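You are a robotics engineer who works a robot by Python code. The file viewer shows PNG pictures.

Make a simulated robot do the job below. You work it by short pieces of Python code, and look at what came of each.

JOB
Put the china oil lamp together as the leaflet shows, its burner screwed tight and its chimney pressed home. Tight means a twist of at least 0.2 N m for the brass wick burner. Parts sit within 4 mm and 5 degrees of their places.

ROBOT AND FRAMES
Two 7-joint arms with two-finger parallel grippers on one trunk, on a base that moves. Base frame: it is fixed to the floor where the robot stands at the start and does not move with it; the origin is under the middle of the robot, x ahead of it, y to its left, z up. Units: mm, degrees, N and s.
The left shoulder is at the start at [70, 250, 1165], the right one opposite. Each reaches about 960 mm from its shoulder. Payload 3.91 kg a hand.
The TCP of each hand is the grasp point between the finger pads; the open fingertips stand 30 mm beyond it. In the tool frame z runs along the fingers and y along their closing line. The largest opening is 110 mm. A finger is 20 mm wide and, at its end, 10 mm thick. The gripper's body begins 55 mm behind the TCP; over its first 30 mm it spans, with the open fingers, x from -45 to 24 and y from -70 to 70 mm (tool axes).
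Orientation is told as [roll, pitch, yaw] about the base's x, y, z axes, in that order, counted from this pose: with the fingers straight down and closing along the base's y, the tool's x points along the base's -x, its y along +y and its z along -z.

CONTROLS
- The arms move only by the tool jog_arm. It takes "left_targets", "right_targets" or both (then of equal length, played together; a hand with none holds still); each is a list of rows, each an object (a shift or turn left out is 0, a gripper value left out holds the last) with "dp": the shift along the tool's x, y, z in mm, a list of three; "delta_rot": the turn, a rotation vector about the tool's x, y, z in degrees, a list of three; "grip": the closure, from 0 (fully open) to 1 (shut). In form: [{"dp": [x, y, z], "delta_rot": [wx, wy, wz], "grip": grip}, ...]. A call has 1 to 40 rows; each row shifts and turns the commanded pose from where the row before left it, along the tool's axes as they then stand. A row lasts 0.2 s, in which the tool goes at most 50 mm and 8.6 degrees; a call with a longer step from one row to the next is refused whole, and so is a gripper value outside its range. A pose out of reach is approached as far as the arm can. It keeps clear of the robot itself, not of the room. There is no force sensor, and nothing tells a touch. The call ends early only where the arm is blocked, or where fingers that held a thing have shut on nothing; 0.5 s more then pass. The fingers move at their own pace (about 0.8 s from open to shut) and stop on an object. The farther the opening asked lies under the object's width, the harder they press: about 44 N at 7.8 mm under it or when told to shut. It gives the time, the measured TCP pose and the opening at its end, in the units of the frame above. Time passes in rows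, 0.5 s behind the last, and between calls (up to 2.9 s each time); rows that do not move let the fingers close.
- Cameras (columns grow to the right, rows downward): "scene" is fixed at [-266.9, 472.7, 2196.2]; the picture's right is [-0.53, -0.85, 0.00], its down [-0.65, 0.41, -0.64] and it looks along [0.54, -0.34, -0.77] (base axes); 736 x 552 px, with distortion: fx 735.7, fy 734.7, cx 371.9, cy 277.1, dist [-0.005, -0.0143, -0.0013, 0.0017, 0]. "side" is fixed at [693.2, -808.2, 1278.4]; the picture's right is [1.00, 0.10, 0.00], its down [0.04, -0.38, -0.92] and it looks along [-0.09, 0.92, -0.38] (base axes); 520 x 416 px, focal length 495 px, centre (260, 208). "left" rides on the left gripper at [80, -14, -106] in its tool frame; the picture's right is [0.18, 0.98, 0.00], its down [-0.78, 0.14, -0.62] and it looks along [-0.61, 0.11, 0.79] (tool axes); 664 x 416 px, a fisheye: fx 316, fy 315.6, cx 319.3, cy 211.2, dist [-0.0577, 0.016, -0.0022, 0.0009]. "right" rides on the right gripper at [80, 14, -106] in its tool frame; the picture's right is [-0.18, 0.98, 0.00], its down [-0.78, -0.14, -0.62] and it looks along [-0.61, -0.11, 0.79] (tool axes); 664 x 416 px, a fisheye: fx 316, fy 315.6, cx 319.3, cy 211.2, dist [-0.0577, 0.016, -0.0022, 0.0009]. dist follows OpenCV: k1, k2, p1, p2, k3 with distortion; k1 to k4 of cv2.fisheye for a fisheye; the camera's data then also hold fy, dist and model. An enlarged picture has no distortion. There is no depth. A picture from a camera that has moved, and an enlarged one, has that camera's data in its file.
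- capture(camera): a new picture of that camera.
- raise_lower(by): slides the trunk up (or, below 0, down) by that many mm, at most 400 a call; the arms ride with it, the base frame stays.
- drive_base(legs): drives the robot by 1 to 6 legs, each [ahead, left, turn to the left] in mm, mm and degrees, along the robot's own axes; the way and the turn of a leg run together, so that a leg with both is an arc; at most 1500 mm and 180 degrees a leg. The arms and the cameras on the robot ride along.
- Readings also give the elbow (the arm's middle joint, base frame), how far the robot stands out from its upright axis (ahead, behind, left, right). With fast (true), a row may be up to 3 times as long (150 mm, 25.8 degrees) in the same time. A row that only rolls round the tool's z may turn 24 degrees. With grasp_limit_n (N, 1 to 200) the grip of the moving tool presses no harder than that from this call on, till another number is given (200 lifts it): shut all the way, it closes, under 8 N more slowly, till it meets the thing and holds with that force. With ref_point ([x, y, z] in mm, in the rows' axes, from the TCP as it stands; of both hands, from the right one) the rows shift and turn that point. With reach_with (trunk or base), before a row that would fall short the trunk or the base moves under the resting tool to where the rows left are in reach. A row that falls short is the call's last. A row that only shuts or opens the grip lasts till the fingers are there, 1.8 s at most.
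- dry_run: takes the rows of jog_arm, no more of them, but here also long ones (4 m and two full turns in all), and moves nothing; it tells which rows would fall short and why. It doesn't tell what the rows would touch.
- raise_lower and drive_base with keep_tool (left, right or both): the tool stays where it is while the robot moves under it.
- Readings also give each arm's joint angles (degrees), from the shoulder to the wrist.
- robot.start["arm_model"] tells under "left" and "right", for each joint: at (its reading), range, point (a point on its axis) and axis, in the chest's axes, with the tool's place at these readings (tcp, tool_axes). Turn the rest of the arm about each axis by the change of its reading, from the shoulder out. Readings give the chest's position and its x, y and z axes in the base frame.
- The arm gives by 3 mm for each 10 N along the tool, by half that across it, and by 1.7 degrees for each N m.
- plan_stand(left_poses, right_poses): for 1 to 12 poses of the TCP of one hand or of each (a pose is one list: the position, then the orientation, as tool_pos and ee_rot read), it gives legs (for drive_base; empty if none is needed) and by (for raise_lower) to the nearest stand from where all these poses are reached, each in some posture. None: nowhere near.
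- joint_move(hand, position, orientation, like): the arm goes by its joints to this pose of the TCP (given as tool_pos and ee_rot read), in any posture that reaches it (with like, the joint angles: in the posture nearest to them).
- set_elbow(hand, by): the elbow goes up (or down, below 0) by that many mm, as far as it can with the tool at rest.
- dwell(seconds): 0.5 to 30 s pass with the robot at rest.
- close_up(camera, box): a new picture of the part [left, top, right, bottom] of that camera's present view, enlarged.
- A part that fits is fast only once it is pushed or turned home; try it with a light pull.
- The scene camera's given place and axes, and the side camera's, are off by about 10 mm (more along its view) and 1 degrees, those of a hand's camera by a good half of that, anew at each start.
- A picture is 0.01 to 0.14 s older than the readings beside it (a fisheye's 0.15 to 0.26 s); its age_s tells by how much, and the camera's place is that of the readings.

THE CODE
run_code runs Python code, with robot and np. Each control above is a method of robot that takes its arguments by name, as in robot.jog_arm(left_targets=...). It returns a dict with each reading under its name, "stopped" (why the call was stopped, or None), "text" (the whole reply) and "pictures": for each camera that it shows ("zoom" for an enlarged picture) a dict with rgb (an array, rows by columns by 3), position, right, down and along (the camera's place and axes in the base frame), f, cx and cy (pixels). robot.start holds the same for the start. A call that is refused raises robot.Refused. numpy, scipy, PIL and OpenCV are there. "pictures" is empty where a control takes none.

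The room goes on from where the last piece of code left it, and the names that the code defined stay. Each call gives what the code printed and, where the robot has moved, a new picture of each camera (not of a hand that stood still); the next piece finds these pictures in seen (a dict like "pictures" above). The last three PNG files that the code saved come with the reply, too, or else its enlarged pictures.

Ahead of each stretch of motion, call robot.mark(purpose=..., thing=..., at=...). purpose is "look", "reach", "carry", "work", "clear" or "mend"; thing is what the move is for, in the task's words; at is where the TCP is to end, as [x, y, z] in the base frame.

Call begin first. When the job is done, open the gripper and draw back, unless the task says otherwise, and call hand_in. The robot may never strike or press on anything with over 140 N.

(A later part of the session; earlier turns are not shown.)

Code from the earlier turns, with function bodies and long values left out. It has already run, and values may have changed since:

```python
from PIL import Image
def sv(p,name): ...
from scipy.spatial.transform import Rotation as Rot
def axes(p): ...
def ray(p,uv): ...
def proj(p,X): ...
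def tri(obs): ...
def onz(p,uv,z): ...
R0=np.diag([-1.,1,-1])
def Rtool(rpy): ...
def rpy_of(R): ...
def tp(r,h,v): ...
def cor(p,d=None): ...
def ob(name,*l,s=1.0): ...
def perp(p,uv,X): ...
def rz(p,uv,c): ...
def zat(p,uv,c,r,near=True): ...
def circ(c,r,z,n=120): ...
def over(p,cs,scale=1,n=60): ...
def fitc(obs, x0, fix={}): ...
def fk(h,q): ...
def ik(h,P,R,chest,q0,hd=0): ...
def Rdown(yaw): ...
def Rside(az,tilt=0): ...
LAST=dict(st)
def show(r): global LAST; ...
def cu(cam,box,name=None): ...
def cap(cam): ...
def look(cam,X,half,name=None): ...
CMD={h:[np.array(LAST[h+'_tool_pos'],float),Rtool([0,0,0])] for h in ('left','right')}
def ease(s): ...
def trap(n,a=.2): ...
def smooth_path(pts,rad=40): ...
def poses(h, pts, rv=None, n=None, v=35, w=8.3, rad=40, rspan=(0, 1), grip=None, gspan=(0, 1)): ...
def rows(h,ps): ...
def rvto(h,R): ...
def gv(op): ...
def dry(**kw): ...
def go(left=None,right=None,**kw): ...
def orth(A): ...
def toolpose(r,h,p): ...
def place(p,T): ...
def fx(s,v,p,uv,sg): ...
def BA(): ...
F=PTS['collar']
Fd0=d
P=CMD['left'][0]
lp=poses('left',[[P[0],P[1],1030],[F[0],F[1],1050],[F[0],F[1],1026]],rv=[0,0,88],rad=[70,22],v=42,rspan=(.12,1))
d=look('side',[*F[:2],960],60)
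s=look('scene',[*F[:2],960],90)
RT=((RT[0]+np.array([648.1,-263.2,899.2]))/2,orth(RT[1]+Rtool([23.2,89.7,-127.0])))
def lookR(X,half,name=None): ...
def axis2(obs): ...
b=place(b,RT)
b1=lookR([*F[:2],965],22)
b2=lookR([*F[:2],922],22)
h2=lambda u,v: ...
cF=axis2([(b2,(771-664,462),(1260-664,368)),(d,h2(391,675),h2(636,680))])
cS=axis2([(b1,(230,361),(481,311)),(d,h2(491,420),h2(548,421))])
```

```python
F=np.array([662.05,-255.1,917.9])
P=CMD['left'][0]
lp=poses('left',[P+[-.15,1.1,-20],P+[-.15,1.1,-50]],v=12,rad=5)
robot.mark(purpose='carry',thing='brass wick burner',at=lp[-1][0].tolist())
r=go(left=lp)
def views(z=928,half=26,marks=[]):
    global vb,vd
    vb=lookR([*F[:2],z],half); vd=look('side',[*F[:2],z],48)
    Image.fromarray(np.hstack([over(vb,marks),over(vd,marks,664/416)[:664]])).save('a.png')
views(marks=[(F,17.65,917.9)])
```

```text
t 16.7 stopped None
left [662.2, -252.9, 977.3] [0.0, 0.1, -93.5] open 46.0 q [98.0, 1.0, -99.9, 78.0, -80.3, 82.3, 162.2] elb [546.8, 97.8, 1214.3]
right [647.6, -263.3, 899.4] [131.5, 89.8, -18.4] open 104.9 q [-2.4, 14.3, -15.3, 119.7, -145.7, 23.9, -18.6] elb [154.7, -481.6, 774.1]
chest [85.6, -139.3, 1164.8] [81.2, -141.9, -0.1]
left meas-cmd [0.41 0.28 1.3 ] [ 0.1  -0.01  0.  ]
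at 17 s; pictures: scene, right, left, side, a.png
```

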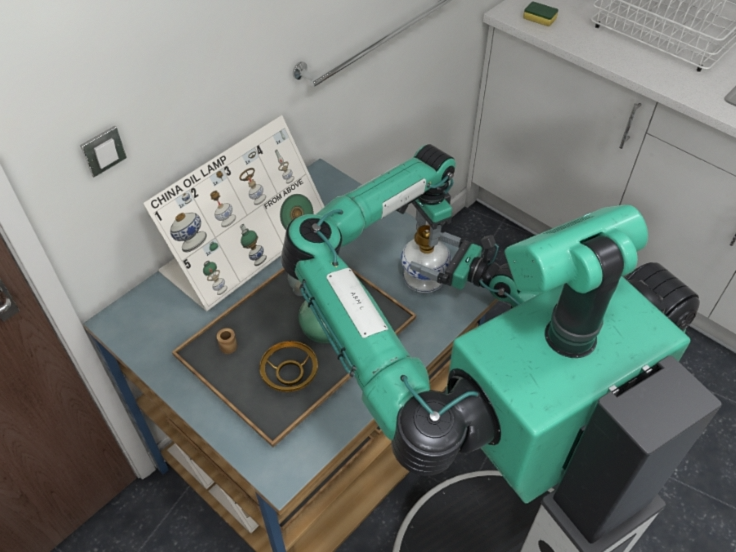

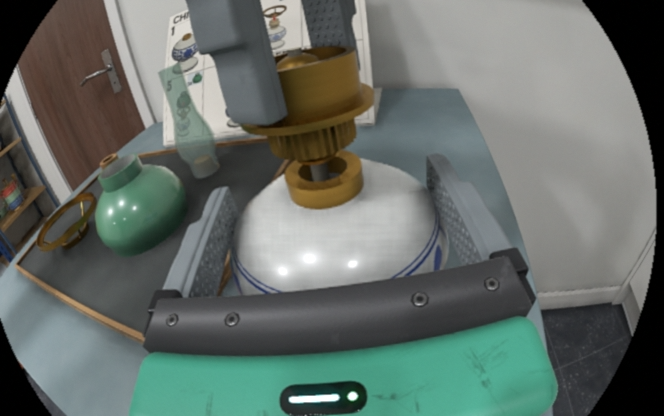

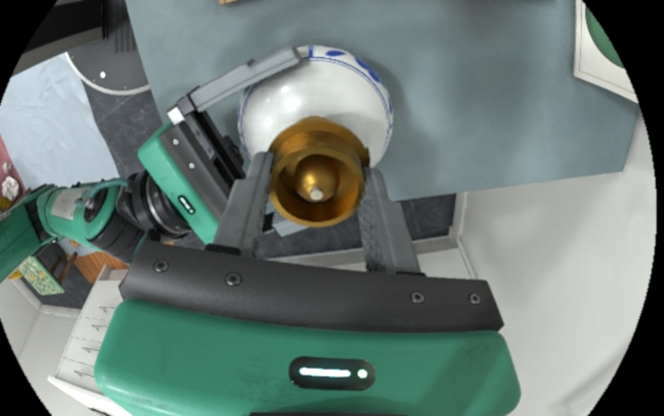

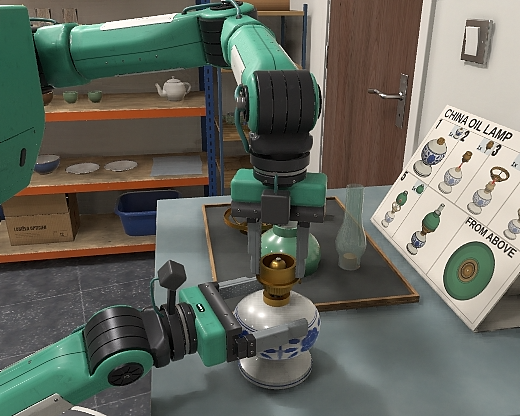

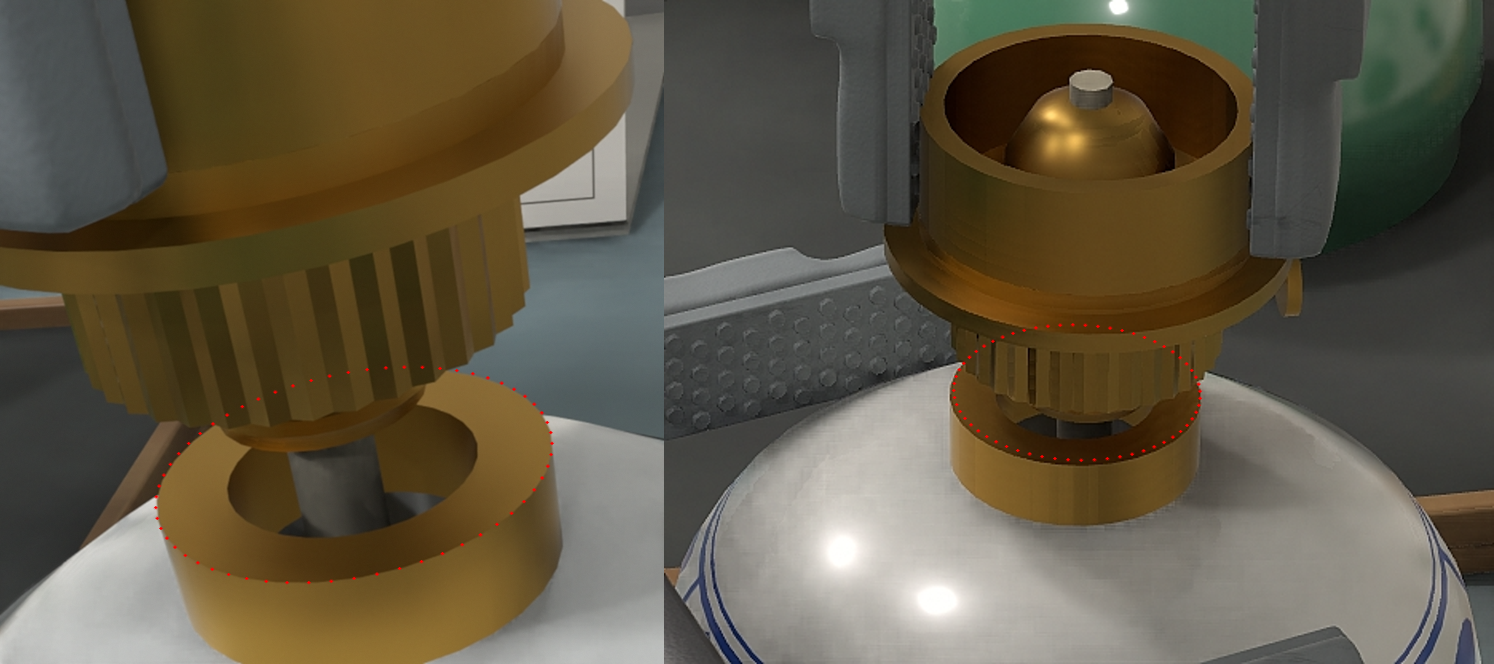

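```python
k=416/664
hs=lambda u,v:((u-664)*k-.2,v*k-.2)
cS=axis2([(vb,(292,470),(380,460)),(vd,hs(1057,430),hs(1112,430))]);print('wick',cS)
print('knurl',axis2([(vb,(66,305),(524,230)),(vd,hs(952,340),hs(1223,340))]))
print('z stub bottom',zat(vb,(335,447),cS[0],9.5),'knurl bottom',zat(vb,(315,420),cS[0],19.5),'flange top',zat(vb,(300,232),cS[0],28),'wicktop',rz(vd,hs(1091,79),F))
a=look('left',[*F[:2],960],45); s=look('scene',[*F[:2],940],90)
views(marks=[(F,17.65,917.9),(F,28,943)])
Image.fromarray(over(place(a,(np.zeros(3),R0)),[((0,0),23.9,-13.8),((0,0),20.6,-13.8),((0,0),29,-31.8)])).save('b.png'); sv(s,'c.png')
```

```text
wick (array([ 663.16, -252.77]), [3.95, 3.97], array([0., 0.]))
knurl (array([ 663.27, -252.75]), [18.9, 19.36], array([-0., -0.]))
z stub bottom [ 655.6 -258.5  924. ] knurl bottom [ 646.8 -263.4  932.2] flange top [ 640.9 -269.7  949.9] wicktop (1.0, 968.7)
at 17 s; pictures: a.png, b.png, c.png
```

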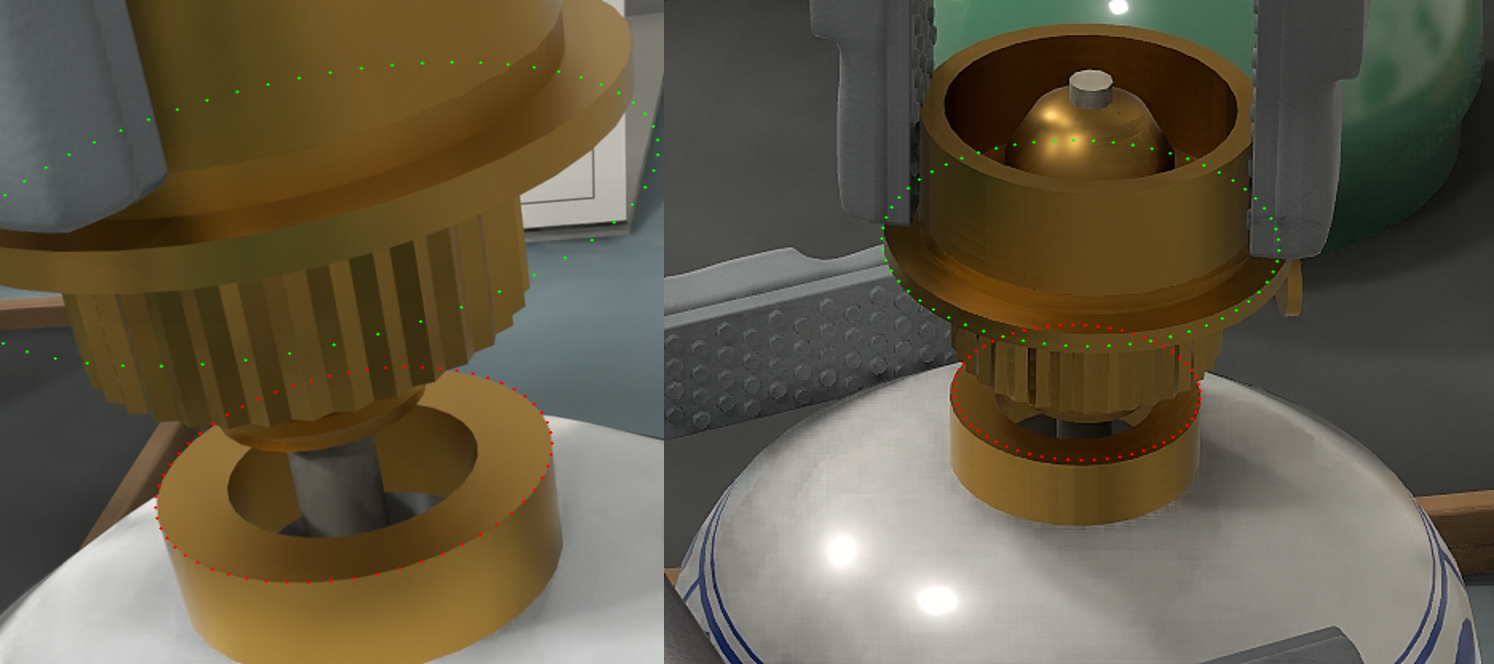

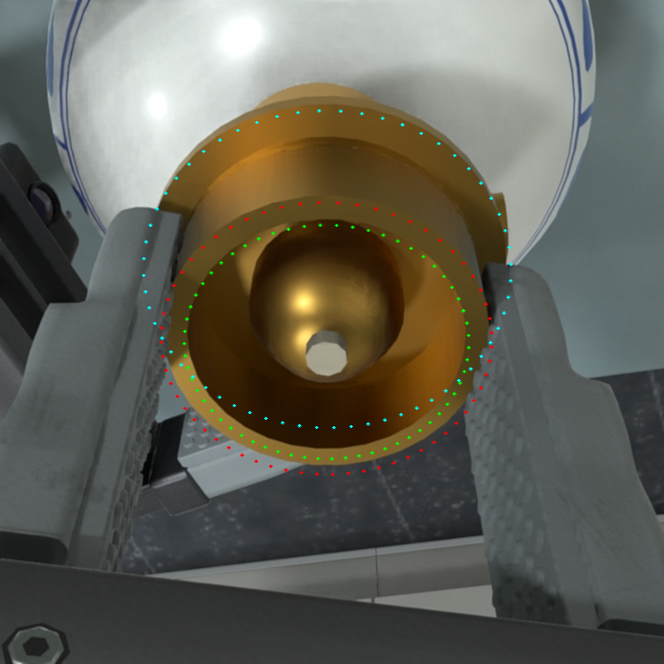

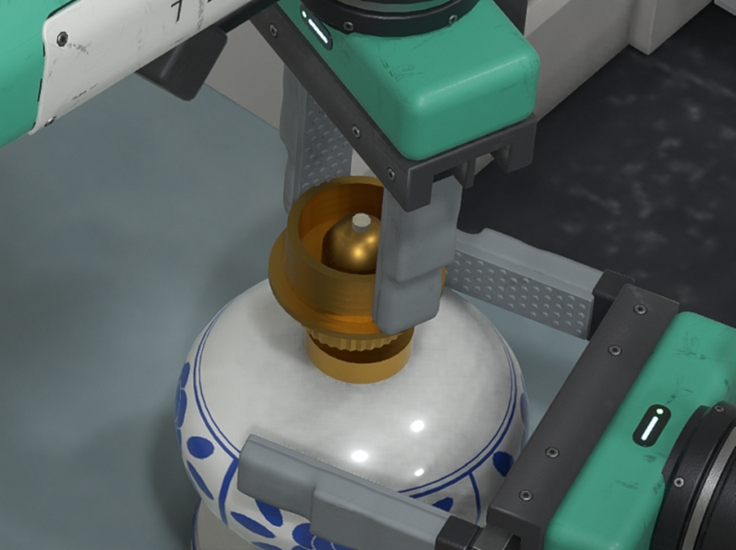

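```python
print(vb['age_s'],vd['age_s'])
r=show(robot.dwell(seconds=.5))
views(marks=[(F,17.65,917.9),(F,28,942)])
```

```text
0.249 0.035
t 17.2 stopped None
left [662.3, -252.9, 977.3] [0.0, 0.1, -93.5] open 46.0 q [98.0, 0.9, -99.9, 77.9, -80.3, 82.3, 162.1] elb [550.6, 96.4, 1216.5]
right [647.6, -263.3, 899.4] [130.7, 89.9, -19.4] open 104.9 q [-2.4, 14.3, -15.3, 119.7, -145.7, 23.9, -18.6] elb [154.7, -481.6, 774.1]
chest [85.4, -139.3, 1164.7] [81.2, -141.8, -0.1]
at 17 s; pictures: scene, side, a.png
```

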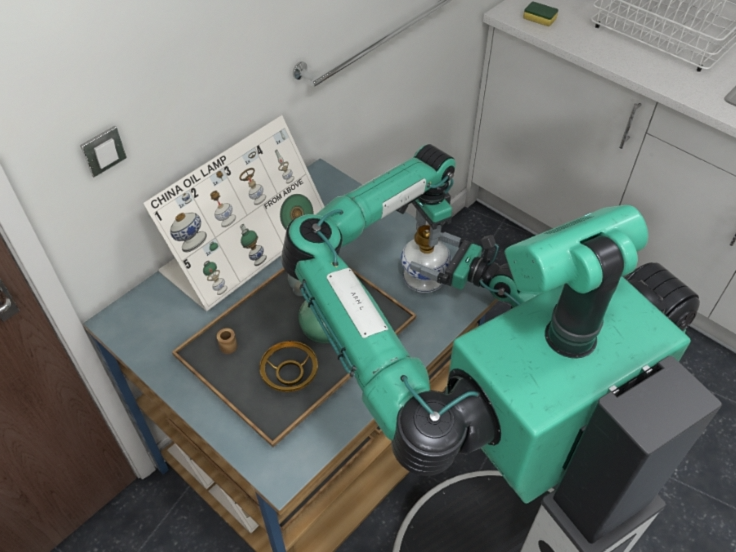

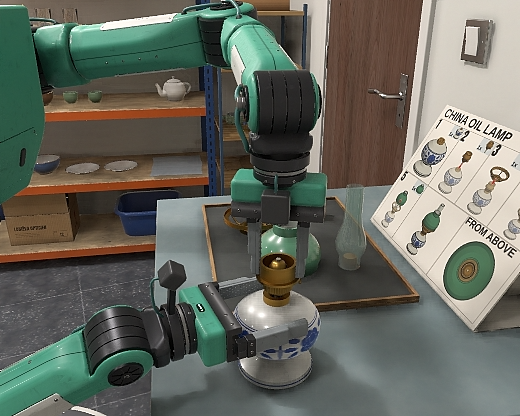

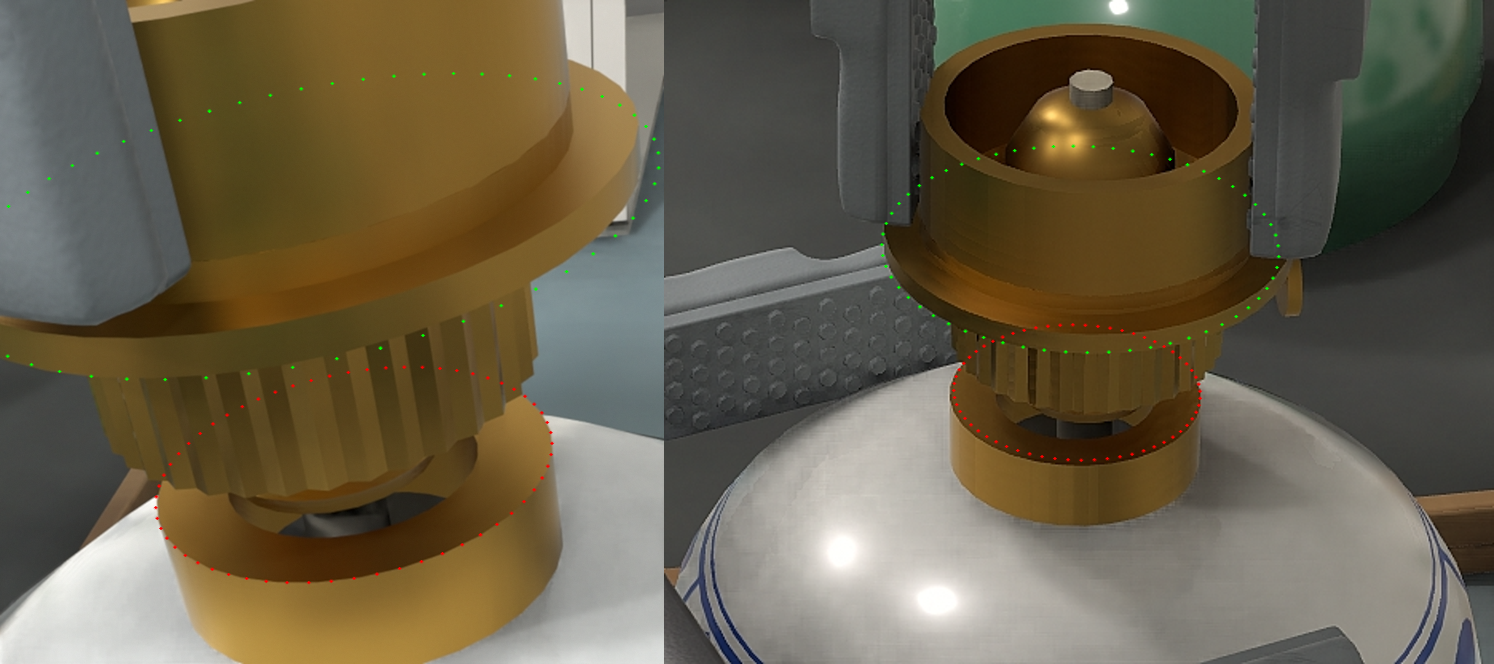

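```python
cS=axis2([(vb,(305,525),(390,515)),(vd,hs(1057,430),hs(1112,430))]);print('wick',cS)
cS=axis2([(vb,(89,385),(533,305)),(vd,hs(952,340),hs(1223,340))]);print('knurl',cS)
print('z stub bottom',zat(vb,(345,510),cS[0],9.5),'knurl bottom',zat(vb,(330,488),cS[0],19.2),'flange top',zat(vb,(310,315),cS[0],28),'wicktop',rz(vd,hs(1091,79),cS[0]))
print(fitc([(vb,[(310,315),(100,336),(200,334),(450,275),(560,222),(637,130),(600,72)]),(vd,[hs(885,232),hs(1085,334),hs(960,311),hs(1220,312)])],[*F[:2],944,28]))
```

```text
wick (array([ 663.16, -252.77]), [3.92, 3.97], array([0., 0.]))
knurl (array([ 663.26, -252.69]), [18.99, 19.36], array([-0., -0.]))
z stub bottom [ 655.5 -258.2  917.8] knurl bottom [ 647.2 -263.2  925.9] flange top [ 640.7 -269.3  944.2] wicktop (0.3, 967.4)
(array([ 662.68, -253.54,  944.49,   28.09]), 0.3692114549501927)
at 17 s; pictures: none, as the robot has not moved
```

```python
def rest(ps,n=1): return ps+[[ps[-1][0],ps[-1][1],None]]*n
def steps(h,ds):
    P,R=CMD[h]; return [[P+np.array(d,float),R,None] for d in ds]
lp=rest(steps('left',[[-1.05,-2.1,.3],[-1.05,-2.1,-1.2],[-1.05,-2.1,-2.6],[-1.05,-2.1,-4]]))
robot.mark(purpose='carry',thing='brass wick burner',at=lp[-1][0].tolist())
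r=go(left=lp)
views(marks=[(F,17.65,917.9),(F,28.1,940)])
```

```text
t 18.3 stopped None
left [661.4, -256.3, 977.5] [-0.1, 0.1, -93.5] open 46.0 q [97.9, 0.7, -99.9, 77.7, -80.2, 82.3, 162.2] elb [548.7, 97.2, 1218.1]
right [648.4, -263.3, 899.4] [132.1, 89.8, -17.9] open 104.6 q [-2.4, 14.3, -15.3, 119.6, -145.7, 23.9, -18.7] elb [154.7, -481.6, 774.1]
chest [84.9, -139.0, 1163.5] [81.2, -141.8, -0.1]
left meas-cmd [ 0.66 -1.02  5.5 ] [0.11 0.09 0.  ]
at 18 s; pictures: scene, side, a.png
```

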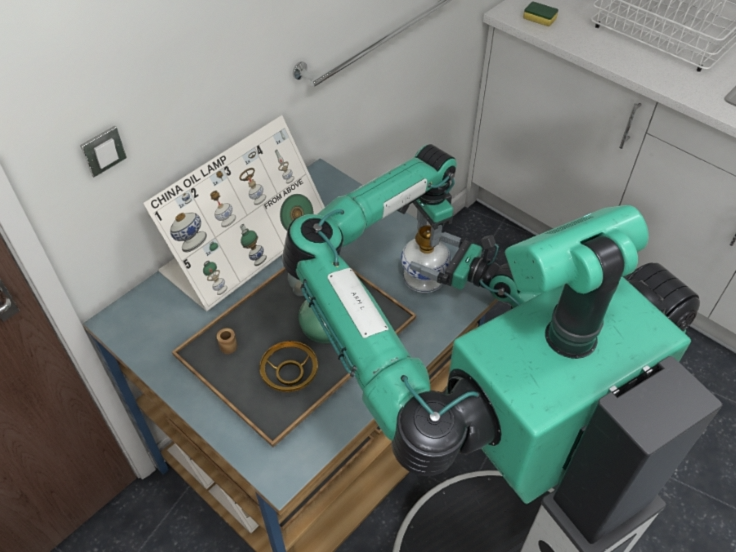

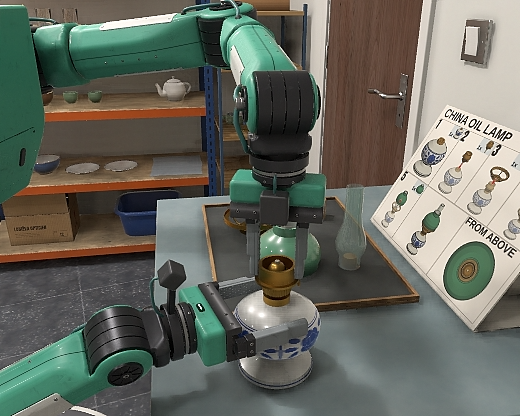

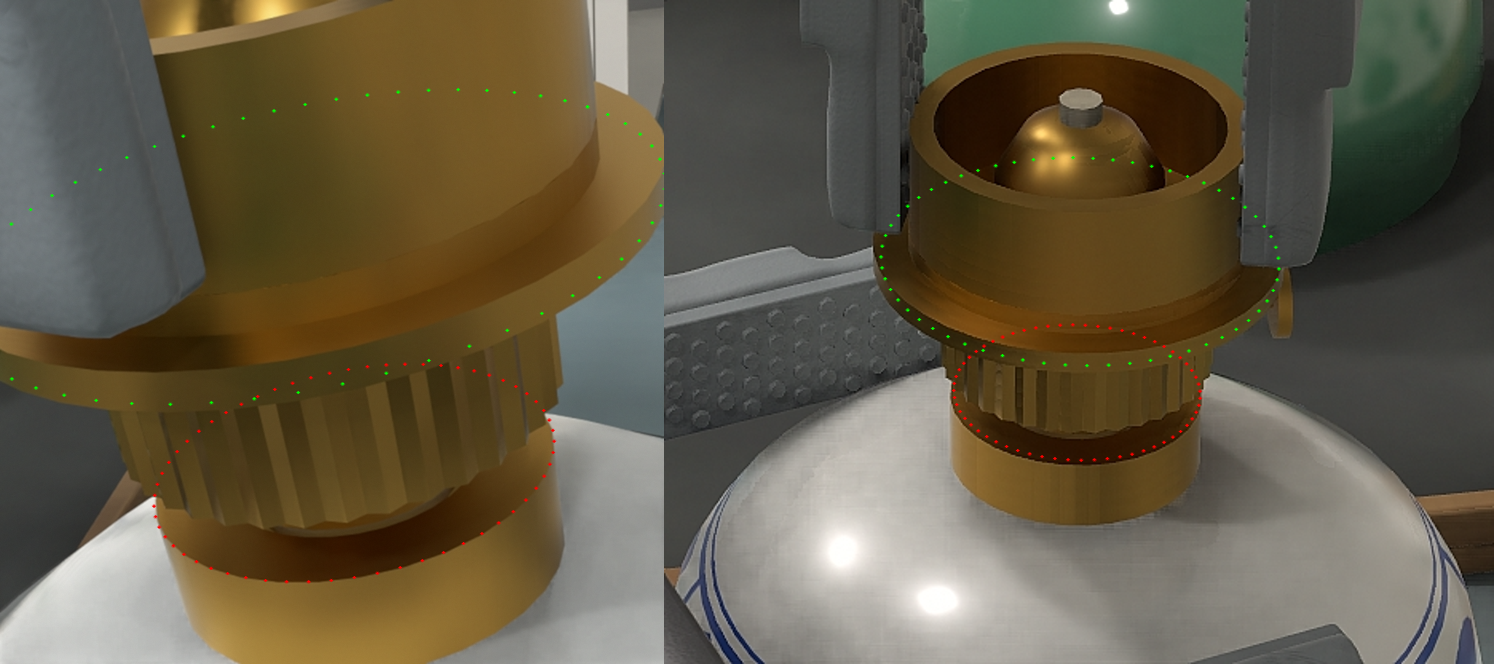

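```python
print('before',rz(vd,hs(1081,98),F),zat(vb,(320,355),F,28.1),zat(vb,(350,521),F,19.2))
def turn(h,ang,w=15,dz=0):
    n=int(np.ceil(abs(ang)/w)); P,R=CMD[h]
    return [[P+[0,0,dz*(i+1)/n],Rot.from_euler('z',ang*(i+1)/n,degrees=True).as_matrix()@R,None] for i in range(n)]
lp=rest(turn('left',-120,12))
robot.mark(purpose='work',thing='brass wick burner',at=lp[-1][0].tolist())
r=go(left=lp)
views(marks=[(F,17.65,917.9),(F,28.1,940)])
d=look('side',[*F[:2],890],80); a=look('left',[*F[:2],960],45)
Image.fromarray(np.hstack([Fd0['rgb'],d['rgb']])).save('b.png'); sv(a,'c.png')
```

```text
before (0.3, 965.6) [ 638.7 -270.8  942.3] [ 645.8 -265.3  924. ]
t 20.8 stopped None
left [661.1, -253.8, 978.0] [-0.1, 0.1, 146.7] open 46.0 q [94.7, 1.3, -95.6, 78.1, -84.6, 85.6, 43.1] elb [550.6, 102.2, 1198.4]
right [647.9, -263.6, 899.6] [145.4, 89.7, -4.5] open 104.3 q [-2.4, 14.4, -15.3, 119.7, -145.6, 23.7, -18.7] elb [155.4, -483.4, 774.3]
chest [84.9, -139.1, 1163.3] [81.2, -141.8, -0.1]
left meas-cmd [0.36 1.48 6.  ] [ 0.03 -0.14  0.2 ]
at 21 s; pictures: scene, right, left, side, a.png, b.png, c.png
```

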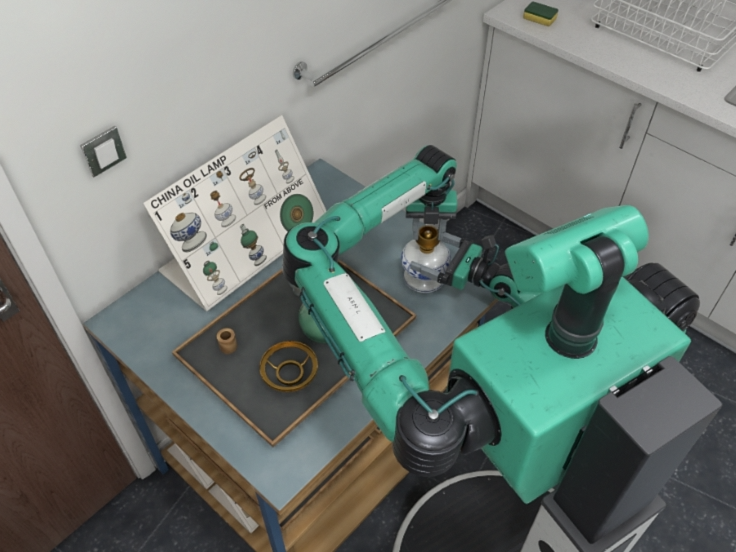

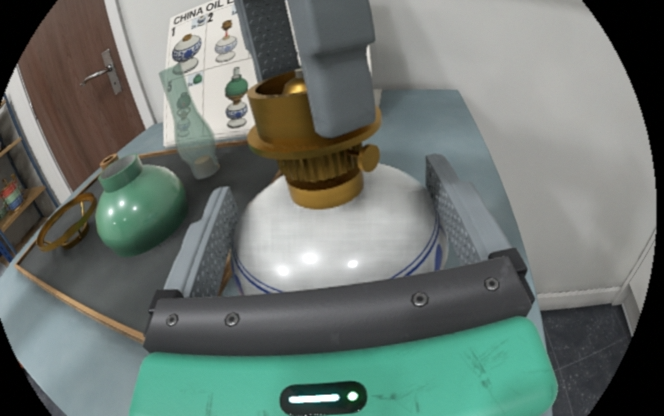

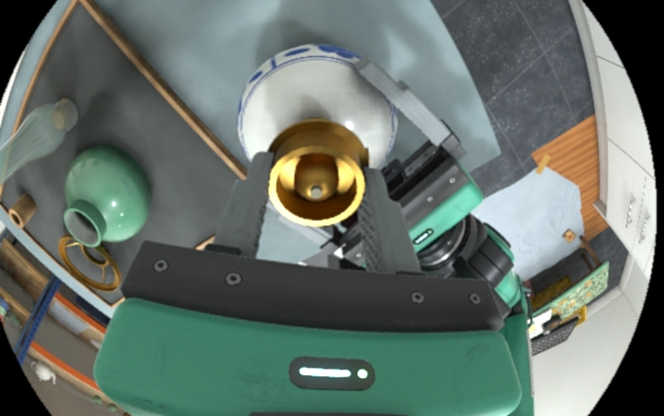

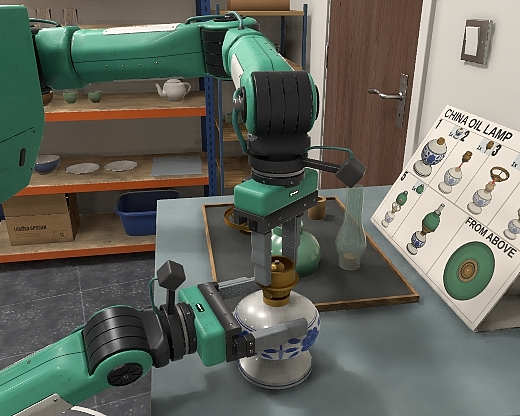

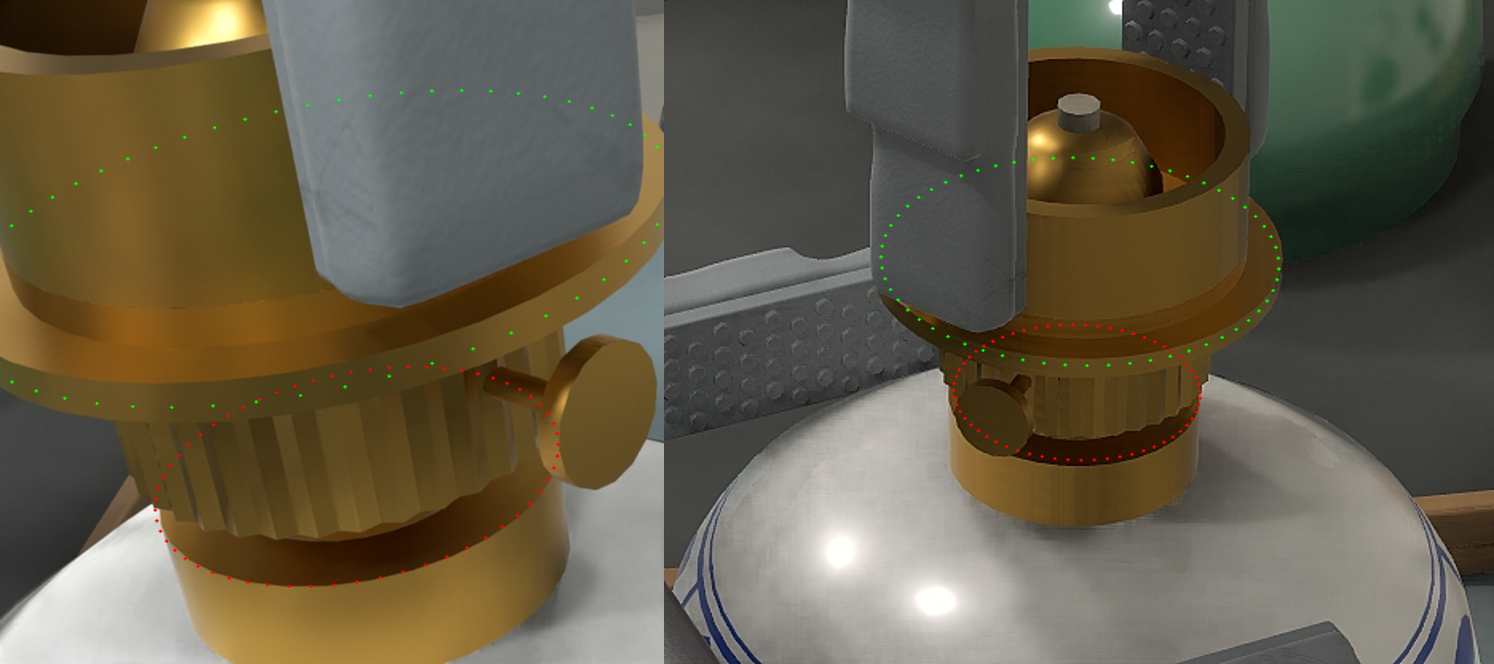

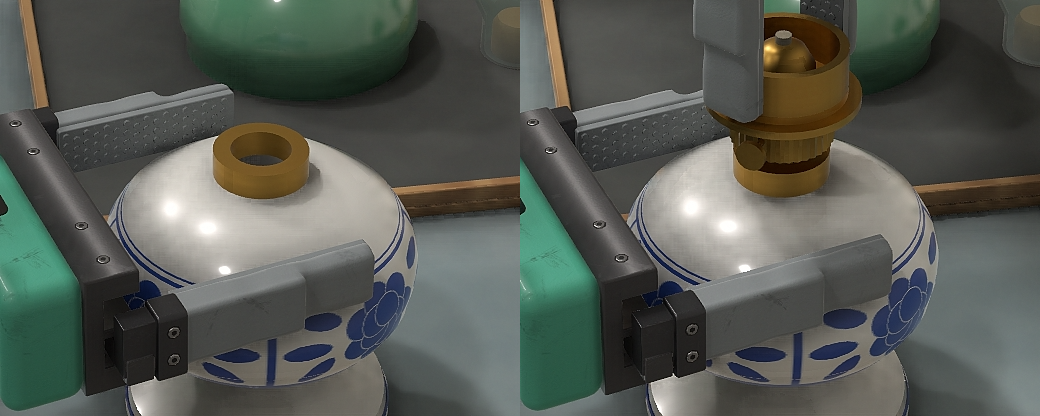

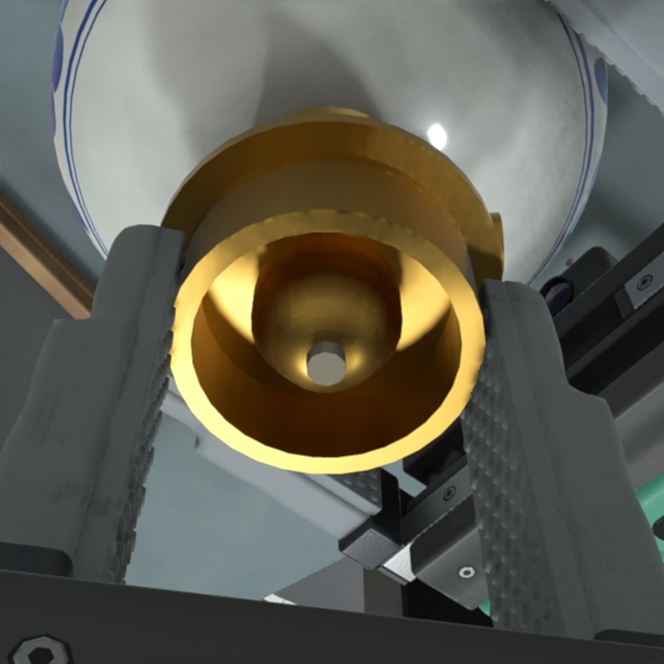

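```python
print('before',rz(vd,hs(1079,103),F),zat(vb,(320,370),F,28.1),zat(vb,(350,535),F,19.2))
lp=rest(turn('left',-205,15))
robot.mark(purpose='work',thing='brass wick burner',at=lp[-1][0].tolist())
r=go(left=lp)
def check():
    global d,a
    views(marks=[(F,17.65,917.9),(F,28.1,940)])
    d=look('side',[*F[:2],890],80); a=cu('left',[255,110,385,240])
    Image.fromarray(np.hstack([over(d,[],664/416)[:664],a['rgb']])).save('b.png')
check()
```

```text
before (0.6, 964.8) [ 638.6 -270.5  941.5] [ 645.6 -265.   923.2]
t 23.9 stopped None
left [662.3, -255.0, 976.0] [-0.2, 0.1, -58.2] open 46.0 q [91.7, 1.2, -91.8, 77.6, -88.0, 88.7, -161.8] elb [553.7, 99.4, 1174.8]
right [648.0, -263.7, 899.9] [-170.3, 89.7, 39.3] open 103.4 q [-2.6, 13.9, -15.1, 119.7, -145.9, 23.7, -18.6] elb [153.5, -480.2, 776.3]
chest [84.7, -139.0, 1163.4] [81.2, -141.8, -0.1]
left meas-cmd [1.56 0.28 4.  ] [-0.02  0.22  0.3 ]
at 24 s; pictures: scene, right, left, side, a.png, b.png
```

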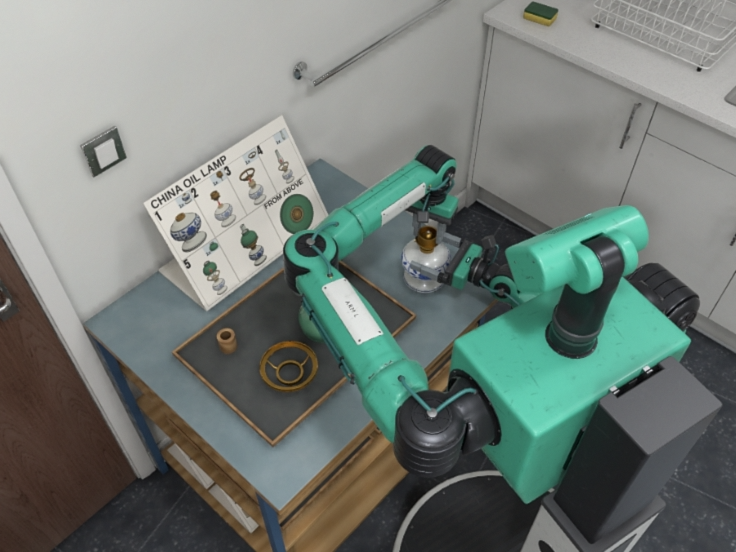

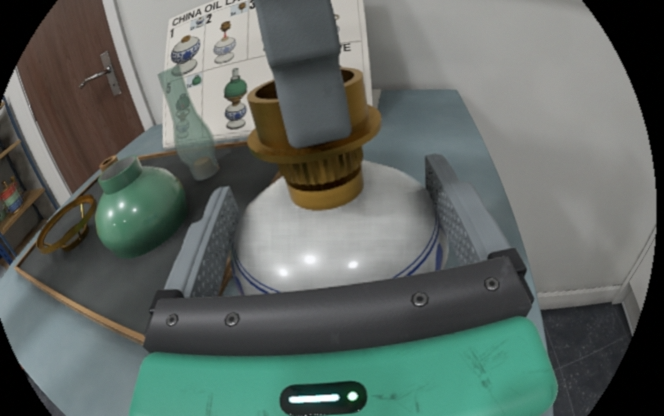

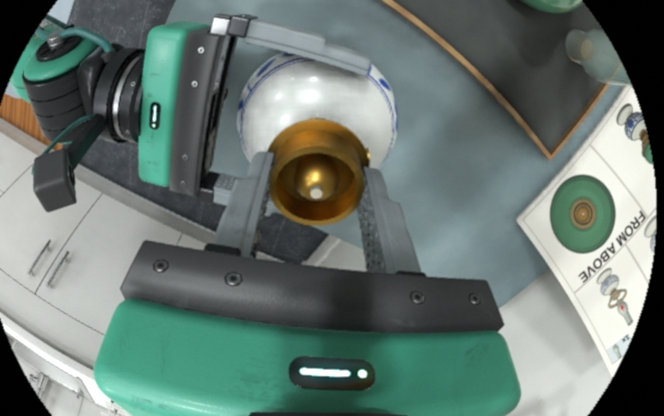

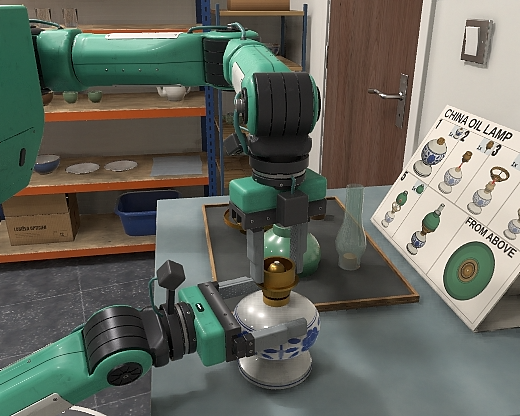

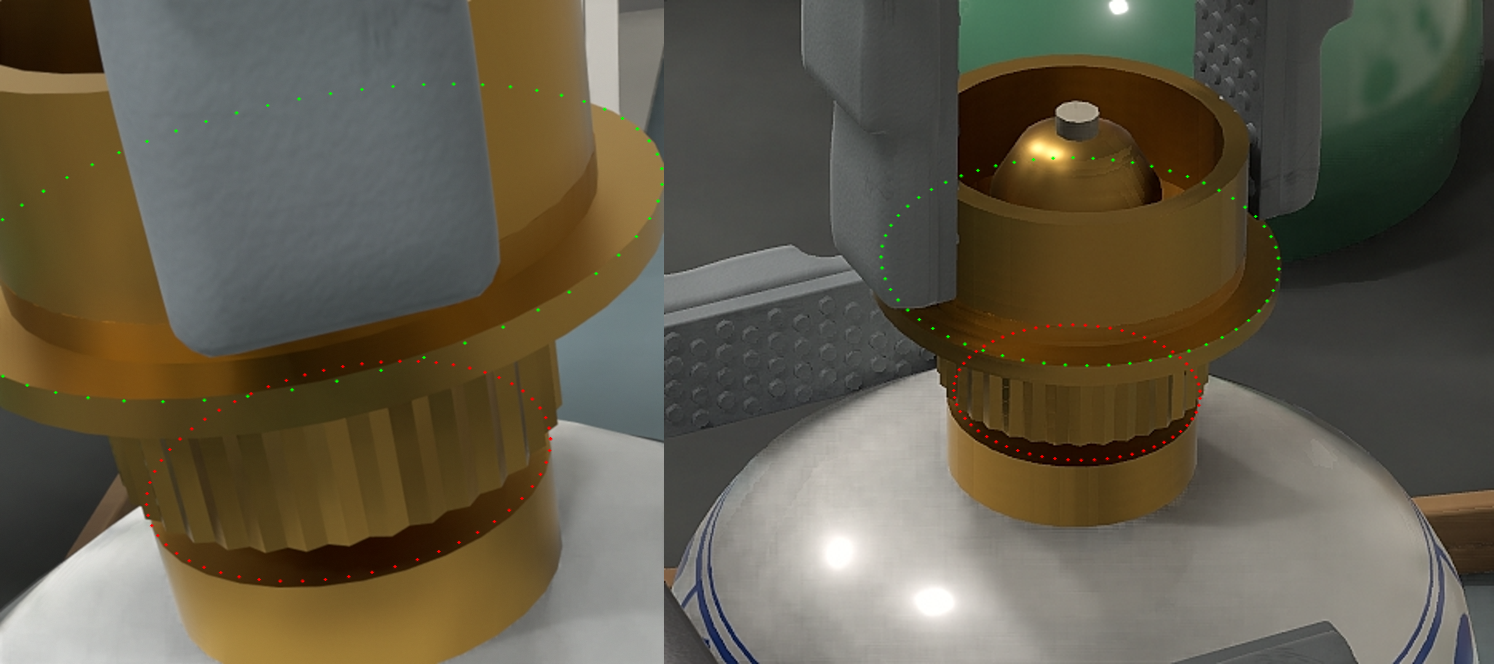

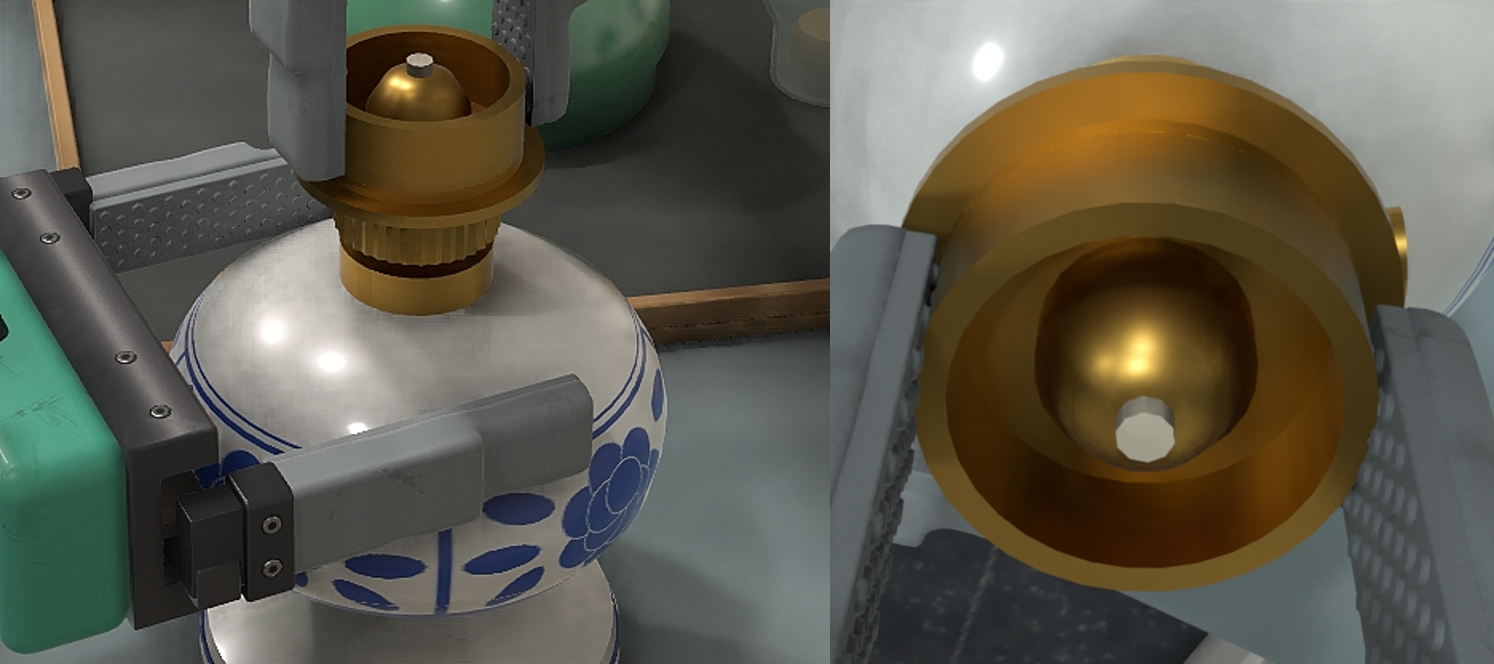

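```python
def chain(h,*fs):
    save=[CMD[h][0].copy(),CMD[h][1].copy()]; out=[]
    for f in fs:
        ps=f(); out+=ps; CMD[h]=[ps[-1][0],ps[-1][1]]
    CMD[h]=save; return out
def grip(h,g): return [[CMD[h][0],CMD[h][1],g]]
lp=chain('left',lambda:grip('left',gv(60)),lambda:turn('left',325,23.5),lambda:rest(grip('left',None),0),lambda:grip('left',1),lambda:steps('left',[[0,0,-1.8]]),lambda:rest(turn('left',-325,16.5)))
print(len(lp))
robot.mark(purpose='work',thing='brass wick burner',at=lp[-1][0].tolist())
r=go(left=lp); check()
```

```text
39
t 33.3 stopped None
left [661.0, -255.5, 972.3] [-0.1, -0.2, -58.5] open 47.3 q [91.6, 1.5, -92.0, 78.2, -88.2, 88.2, -161.8] elb [551.5, 100.9, 1172.5]
right [646.3, -263.5, 900.8] [169.8, 89.5, 19.8] open 103.1 q [-2.3, 14.6, -15.3, 120.0, -145.3, 23.8, -18.6] elb [155.3, -486.6, 773.1]
chest [84.6, -139.9, 1161.4] [81.2, -141.9, -0.1]
left meas-cmd [ 0.26 -0.22  2.1 ] [-0.22 -0.02 -0.  ]
at 33 s; pictures: scene, right, left, side, a.png, b.png
```

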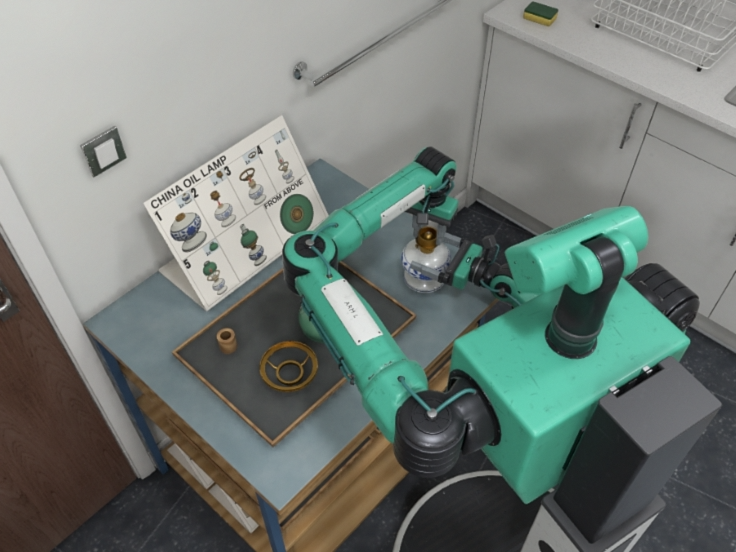

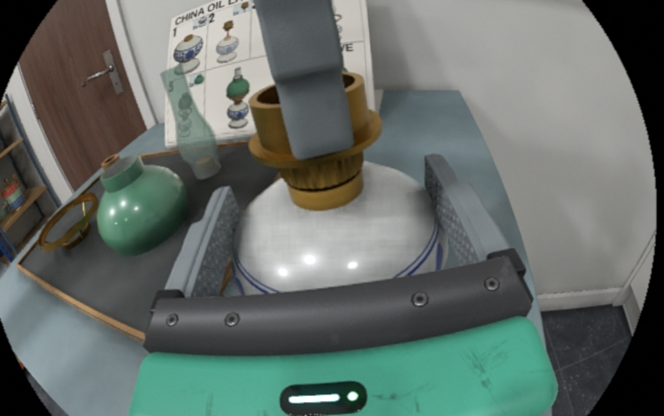

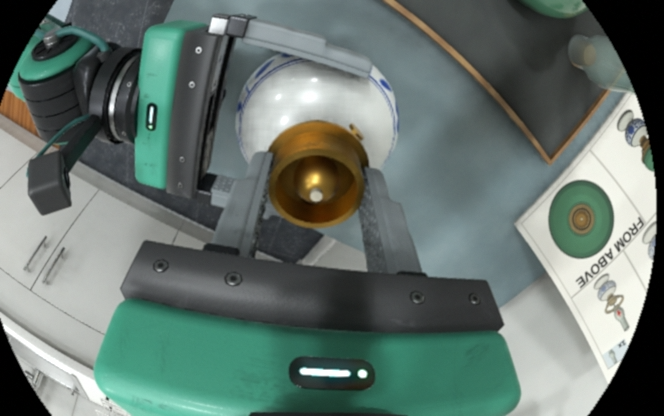

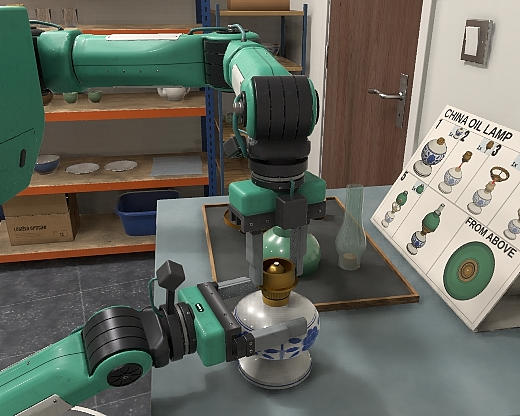

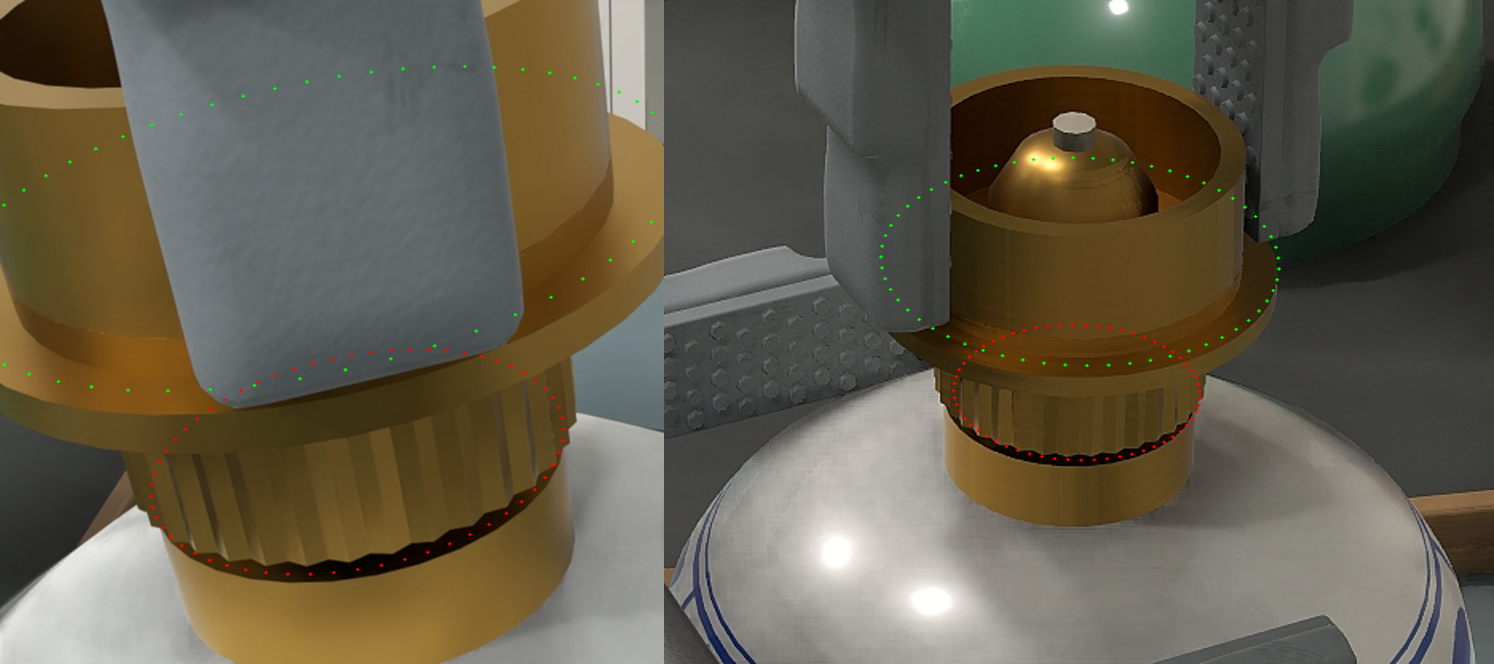

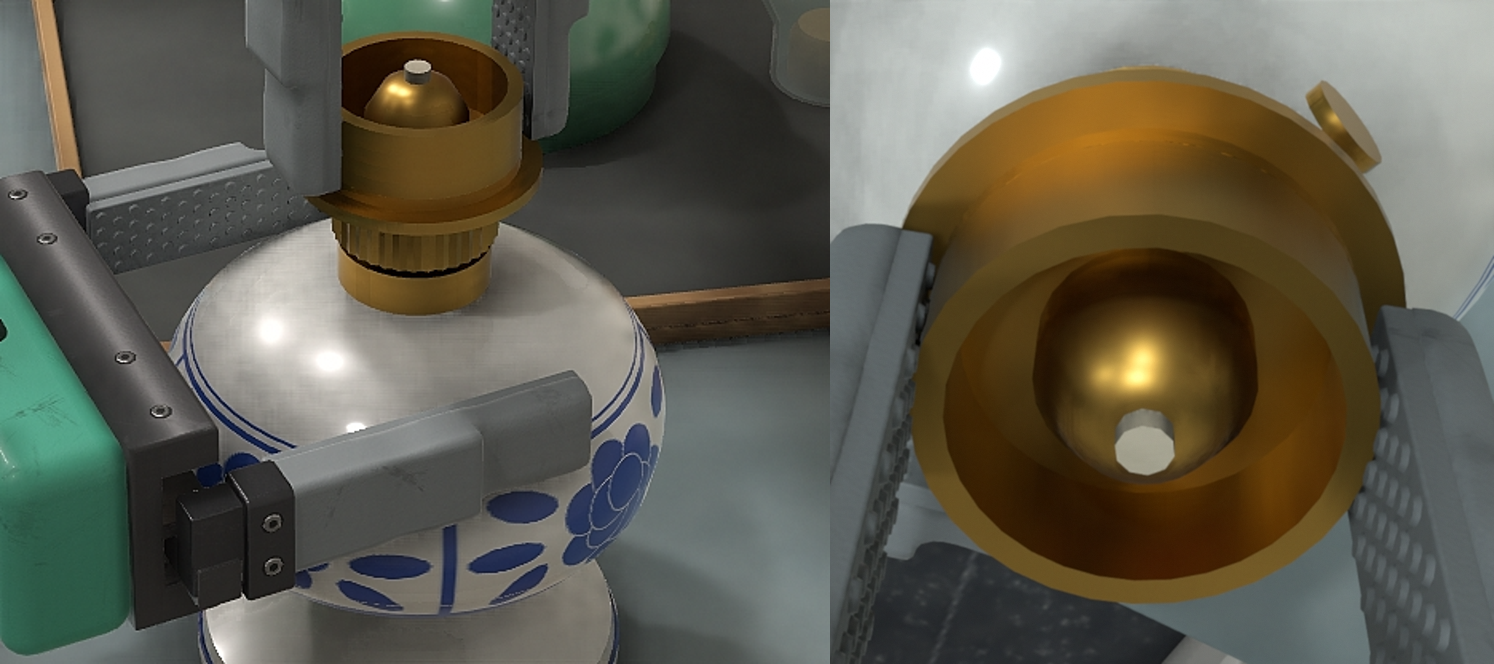

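```python
lp=chain('left',lambda:grip('left',gv(60)),lambda:turn('left',325,23.5),lambda:grip('left',None),lambda:grip('left',1),lambda:steps('left',[[0,0,-1.8]]),lambda:rest(turn('left',-325,16.5)))
robot.mark(purpose='work',thing='brass wick burner',at=lp[-1][0].tolist())
r=go(left=lp); check()
```

```text
t 42.4 stopped None
left [660.6, -254.9, 969.6] [0.0, 0.3, -58.5] open 47.7 q [91.3, 1.3, -92.2, 77.8, -88.2, 88.3, -162.1] elb [550.9, 97.9, 1173.6]
right [646.1, -263.6, 901.0] [-176.8, 89.6, 33.1] open 102.7 q [-2.5, 14.3, -15.1, 119.7, -144.5, 23.8, -19.6] elb [154.0, -484.5, 774.0]
chest [84.6, -139.9, 1163.6] [81.2, -141.8, -0.1]
left meas-cmd [-0.14  0.38  1.2 ] [0.26 0.16 0.  ]
at 42 s; pictures: scene, right, side, a.png, b.png
```

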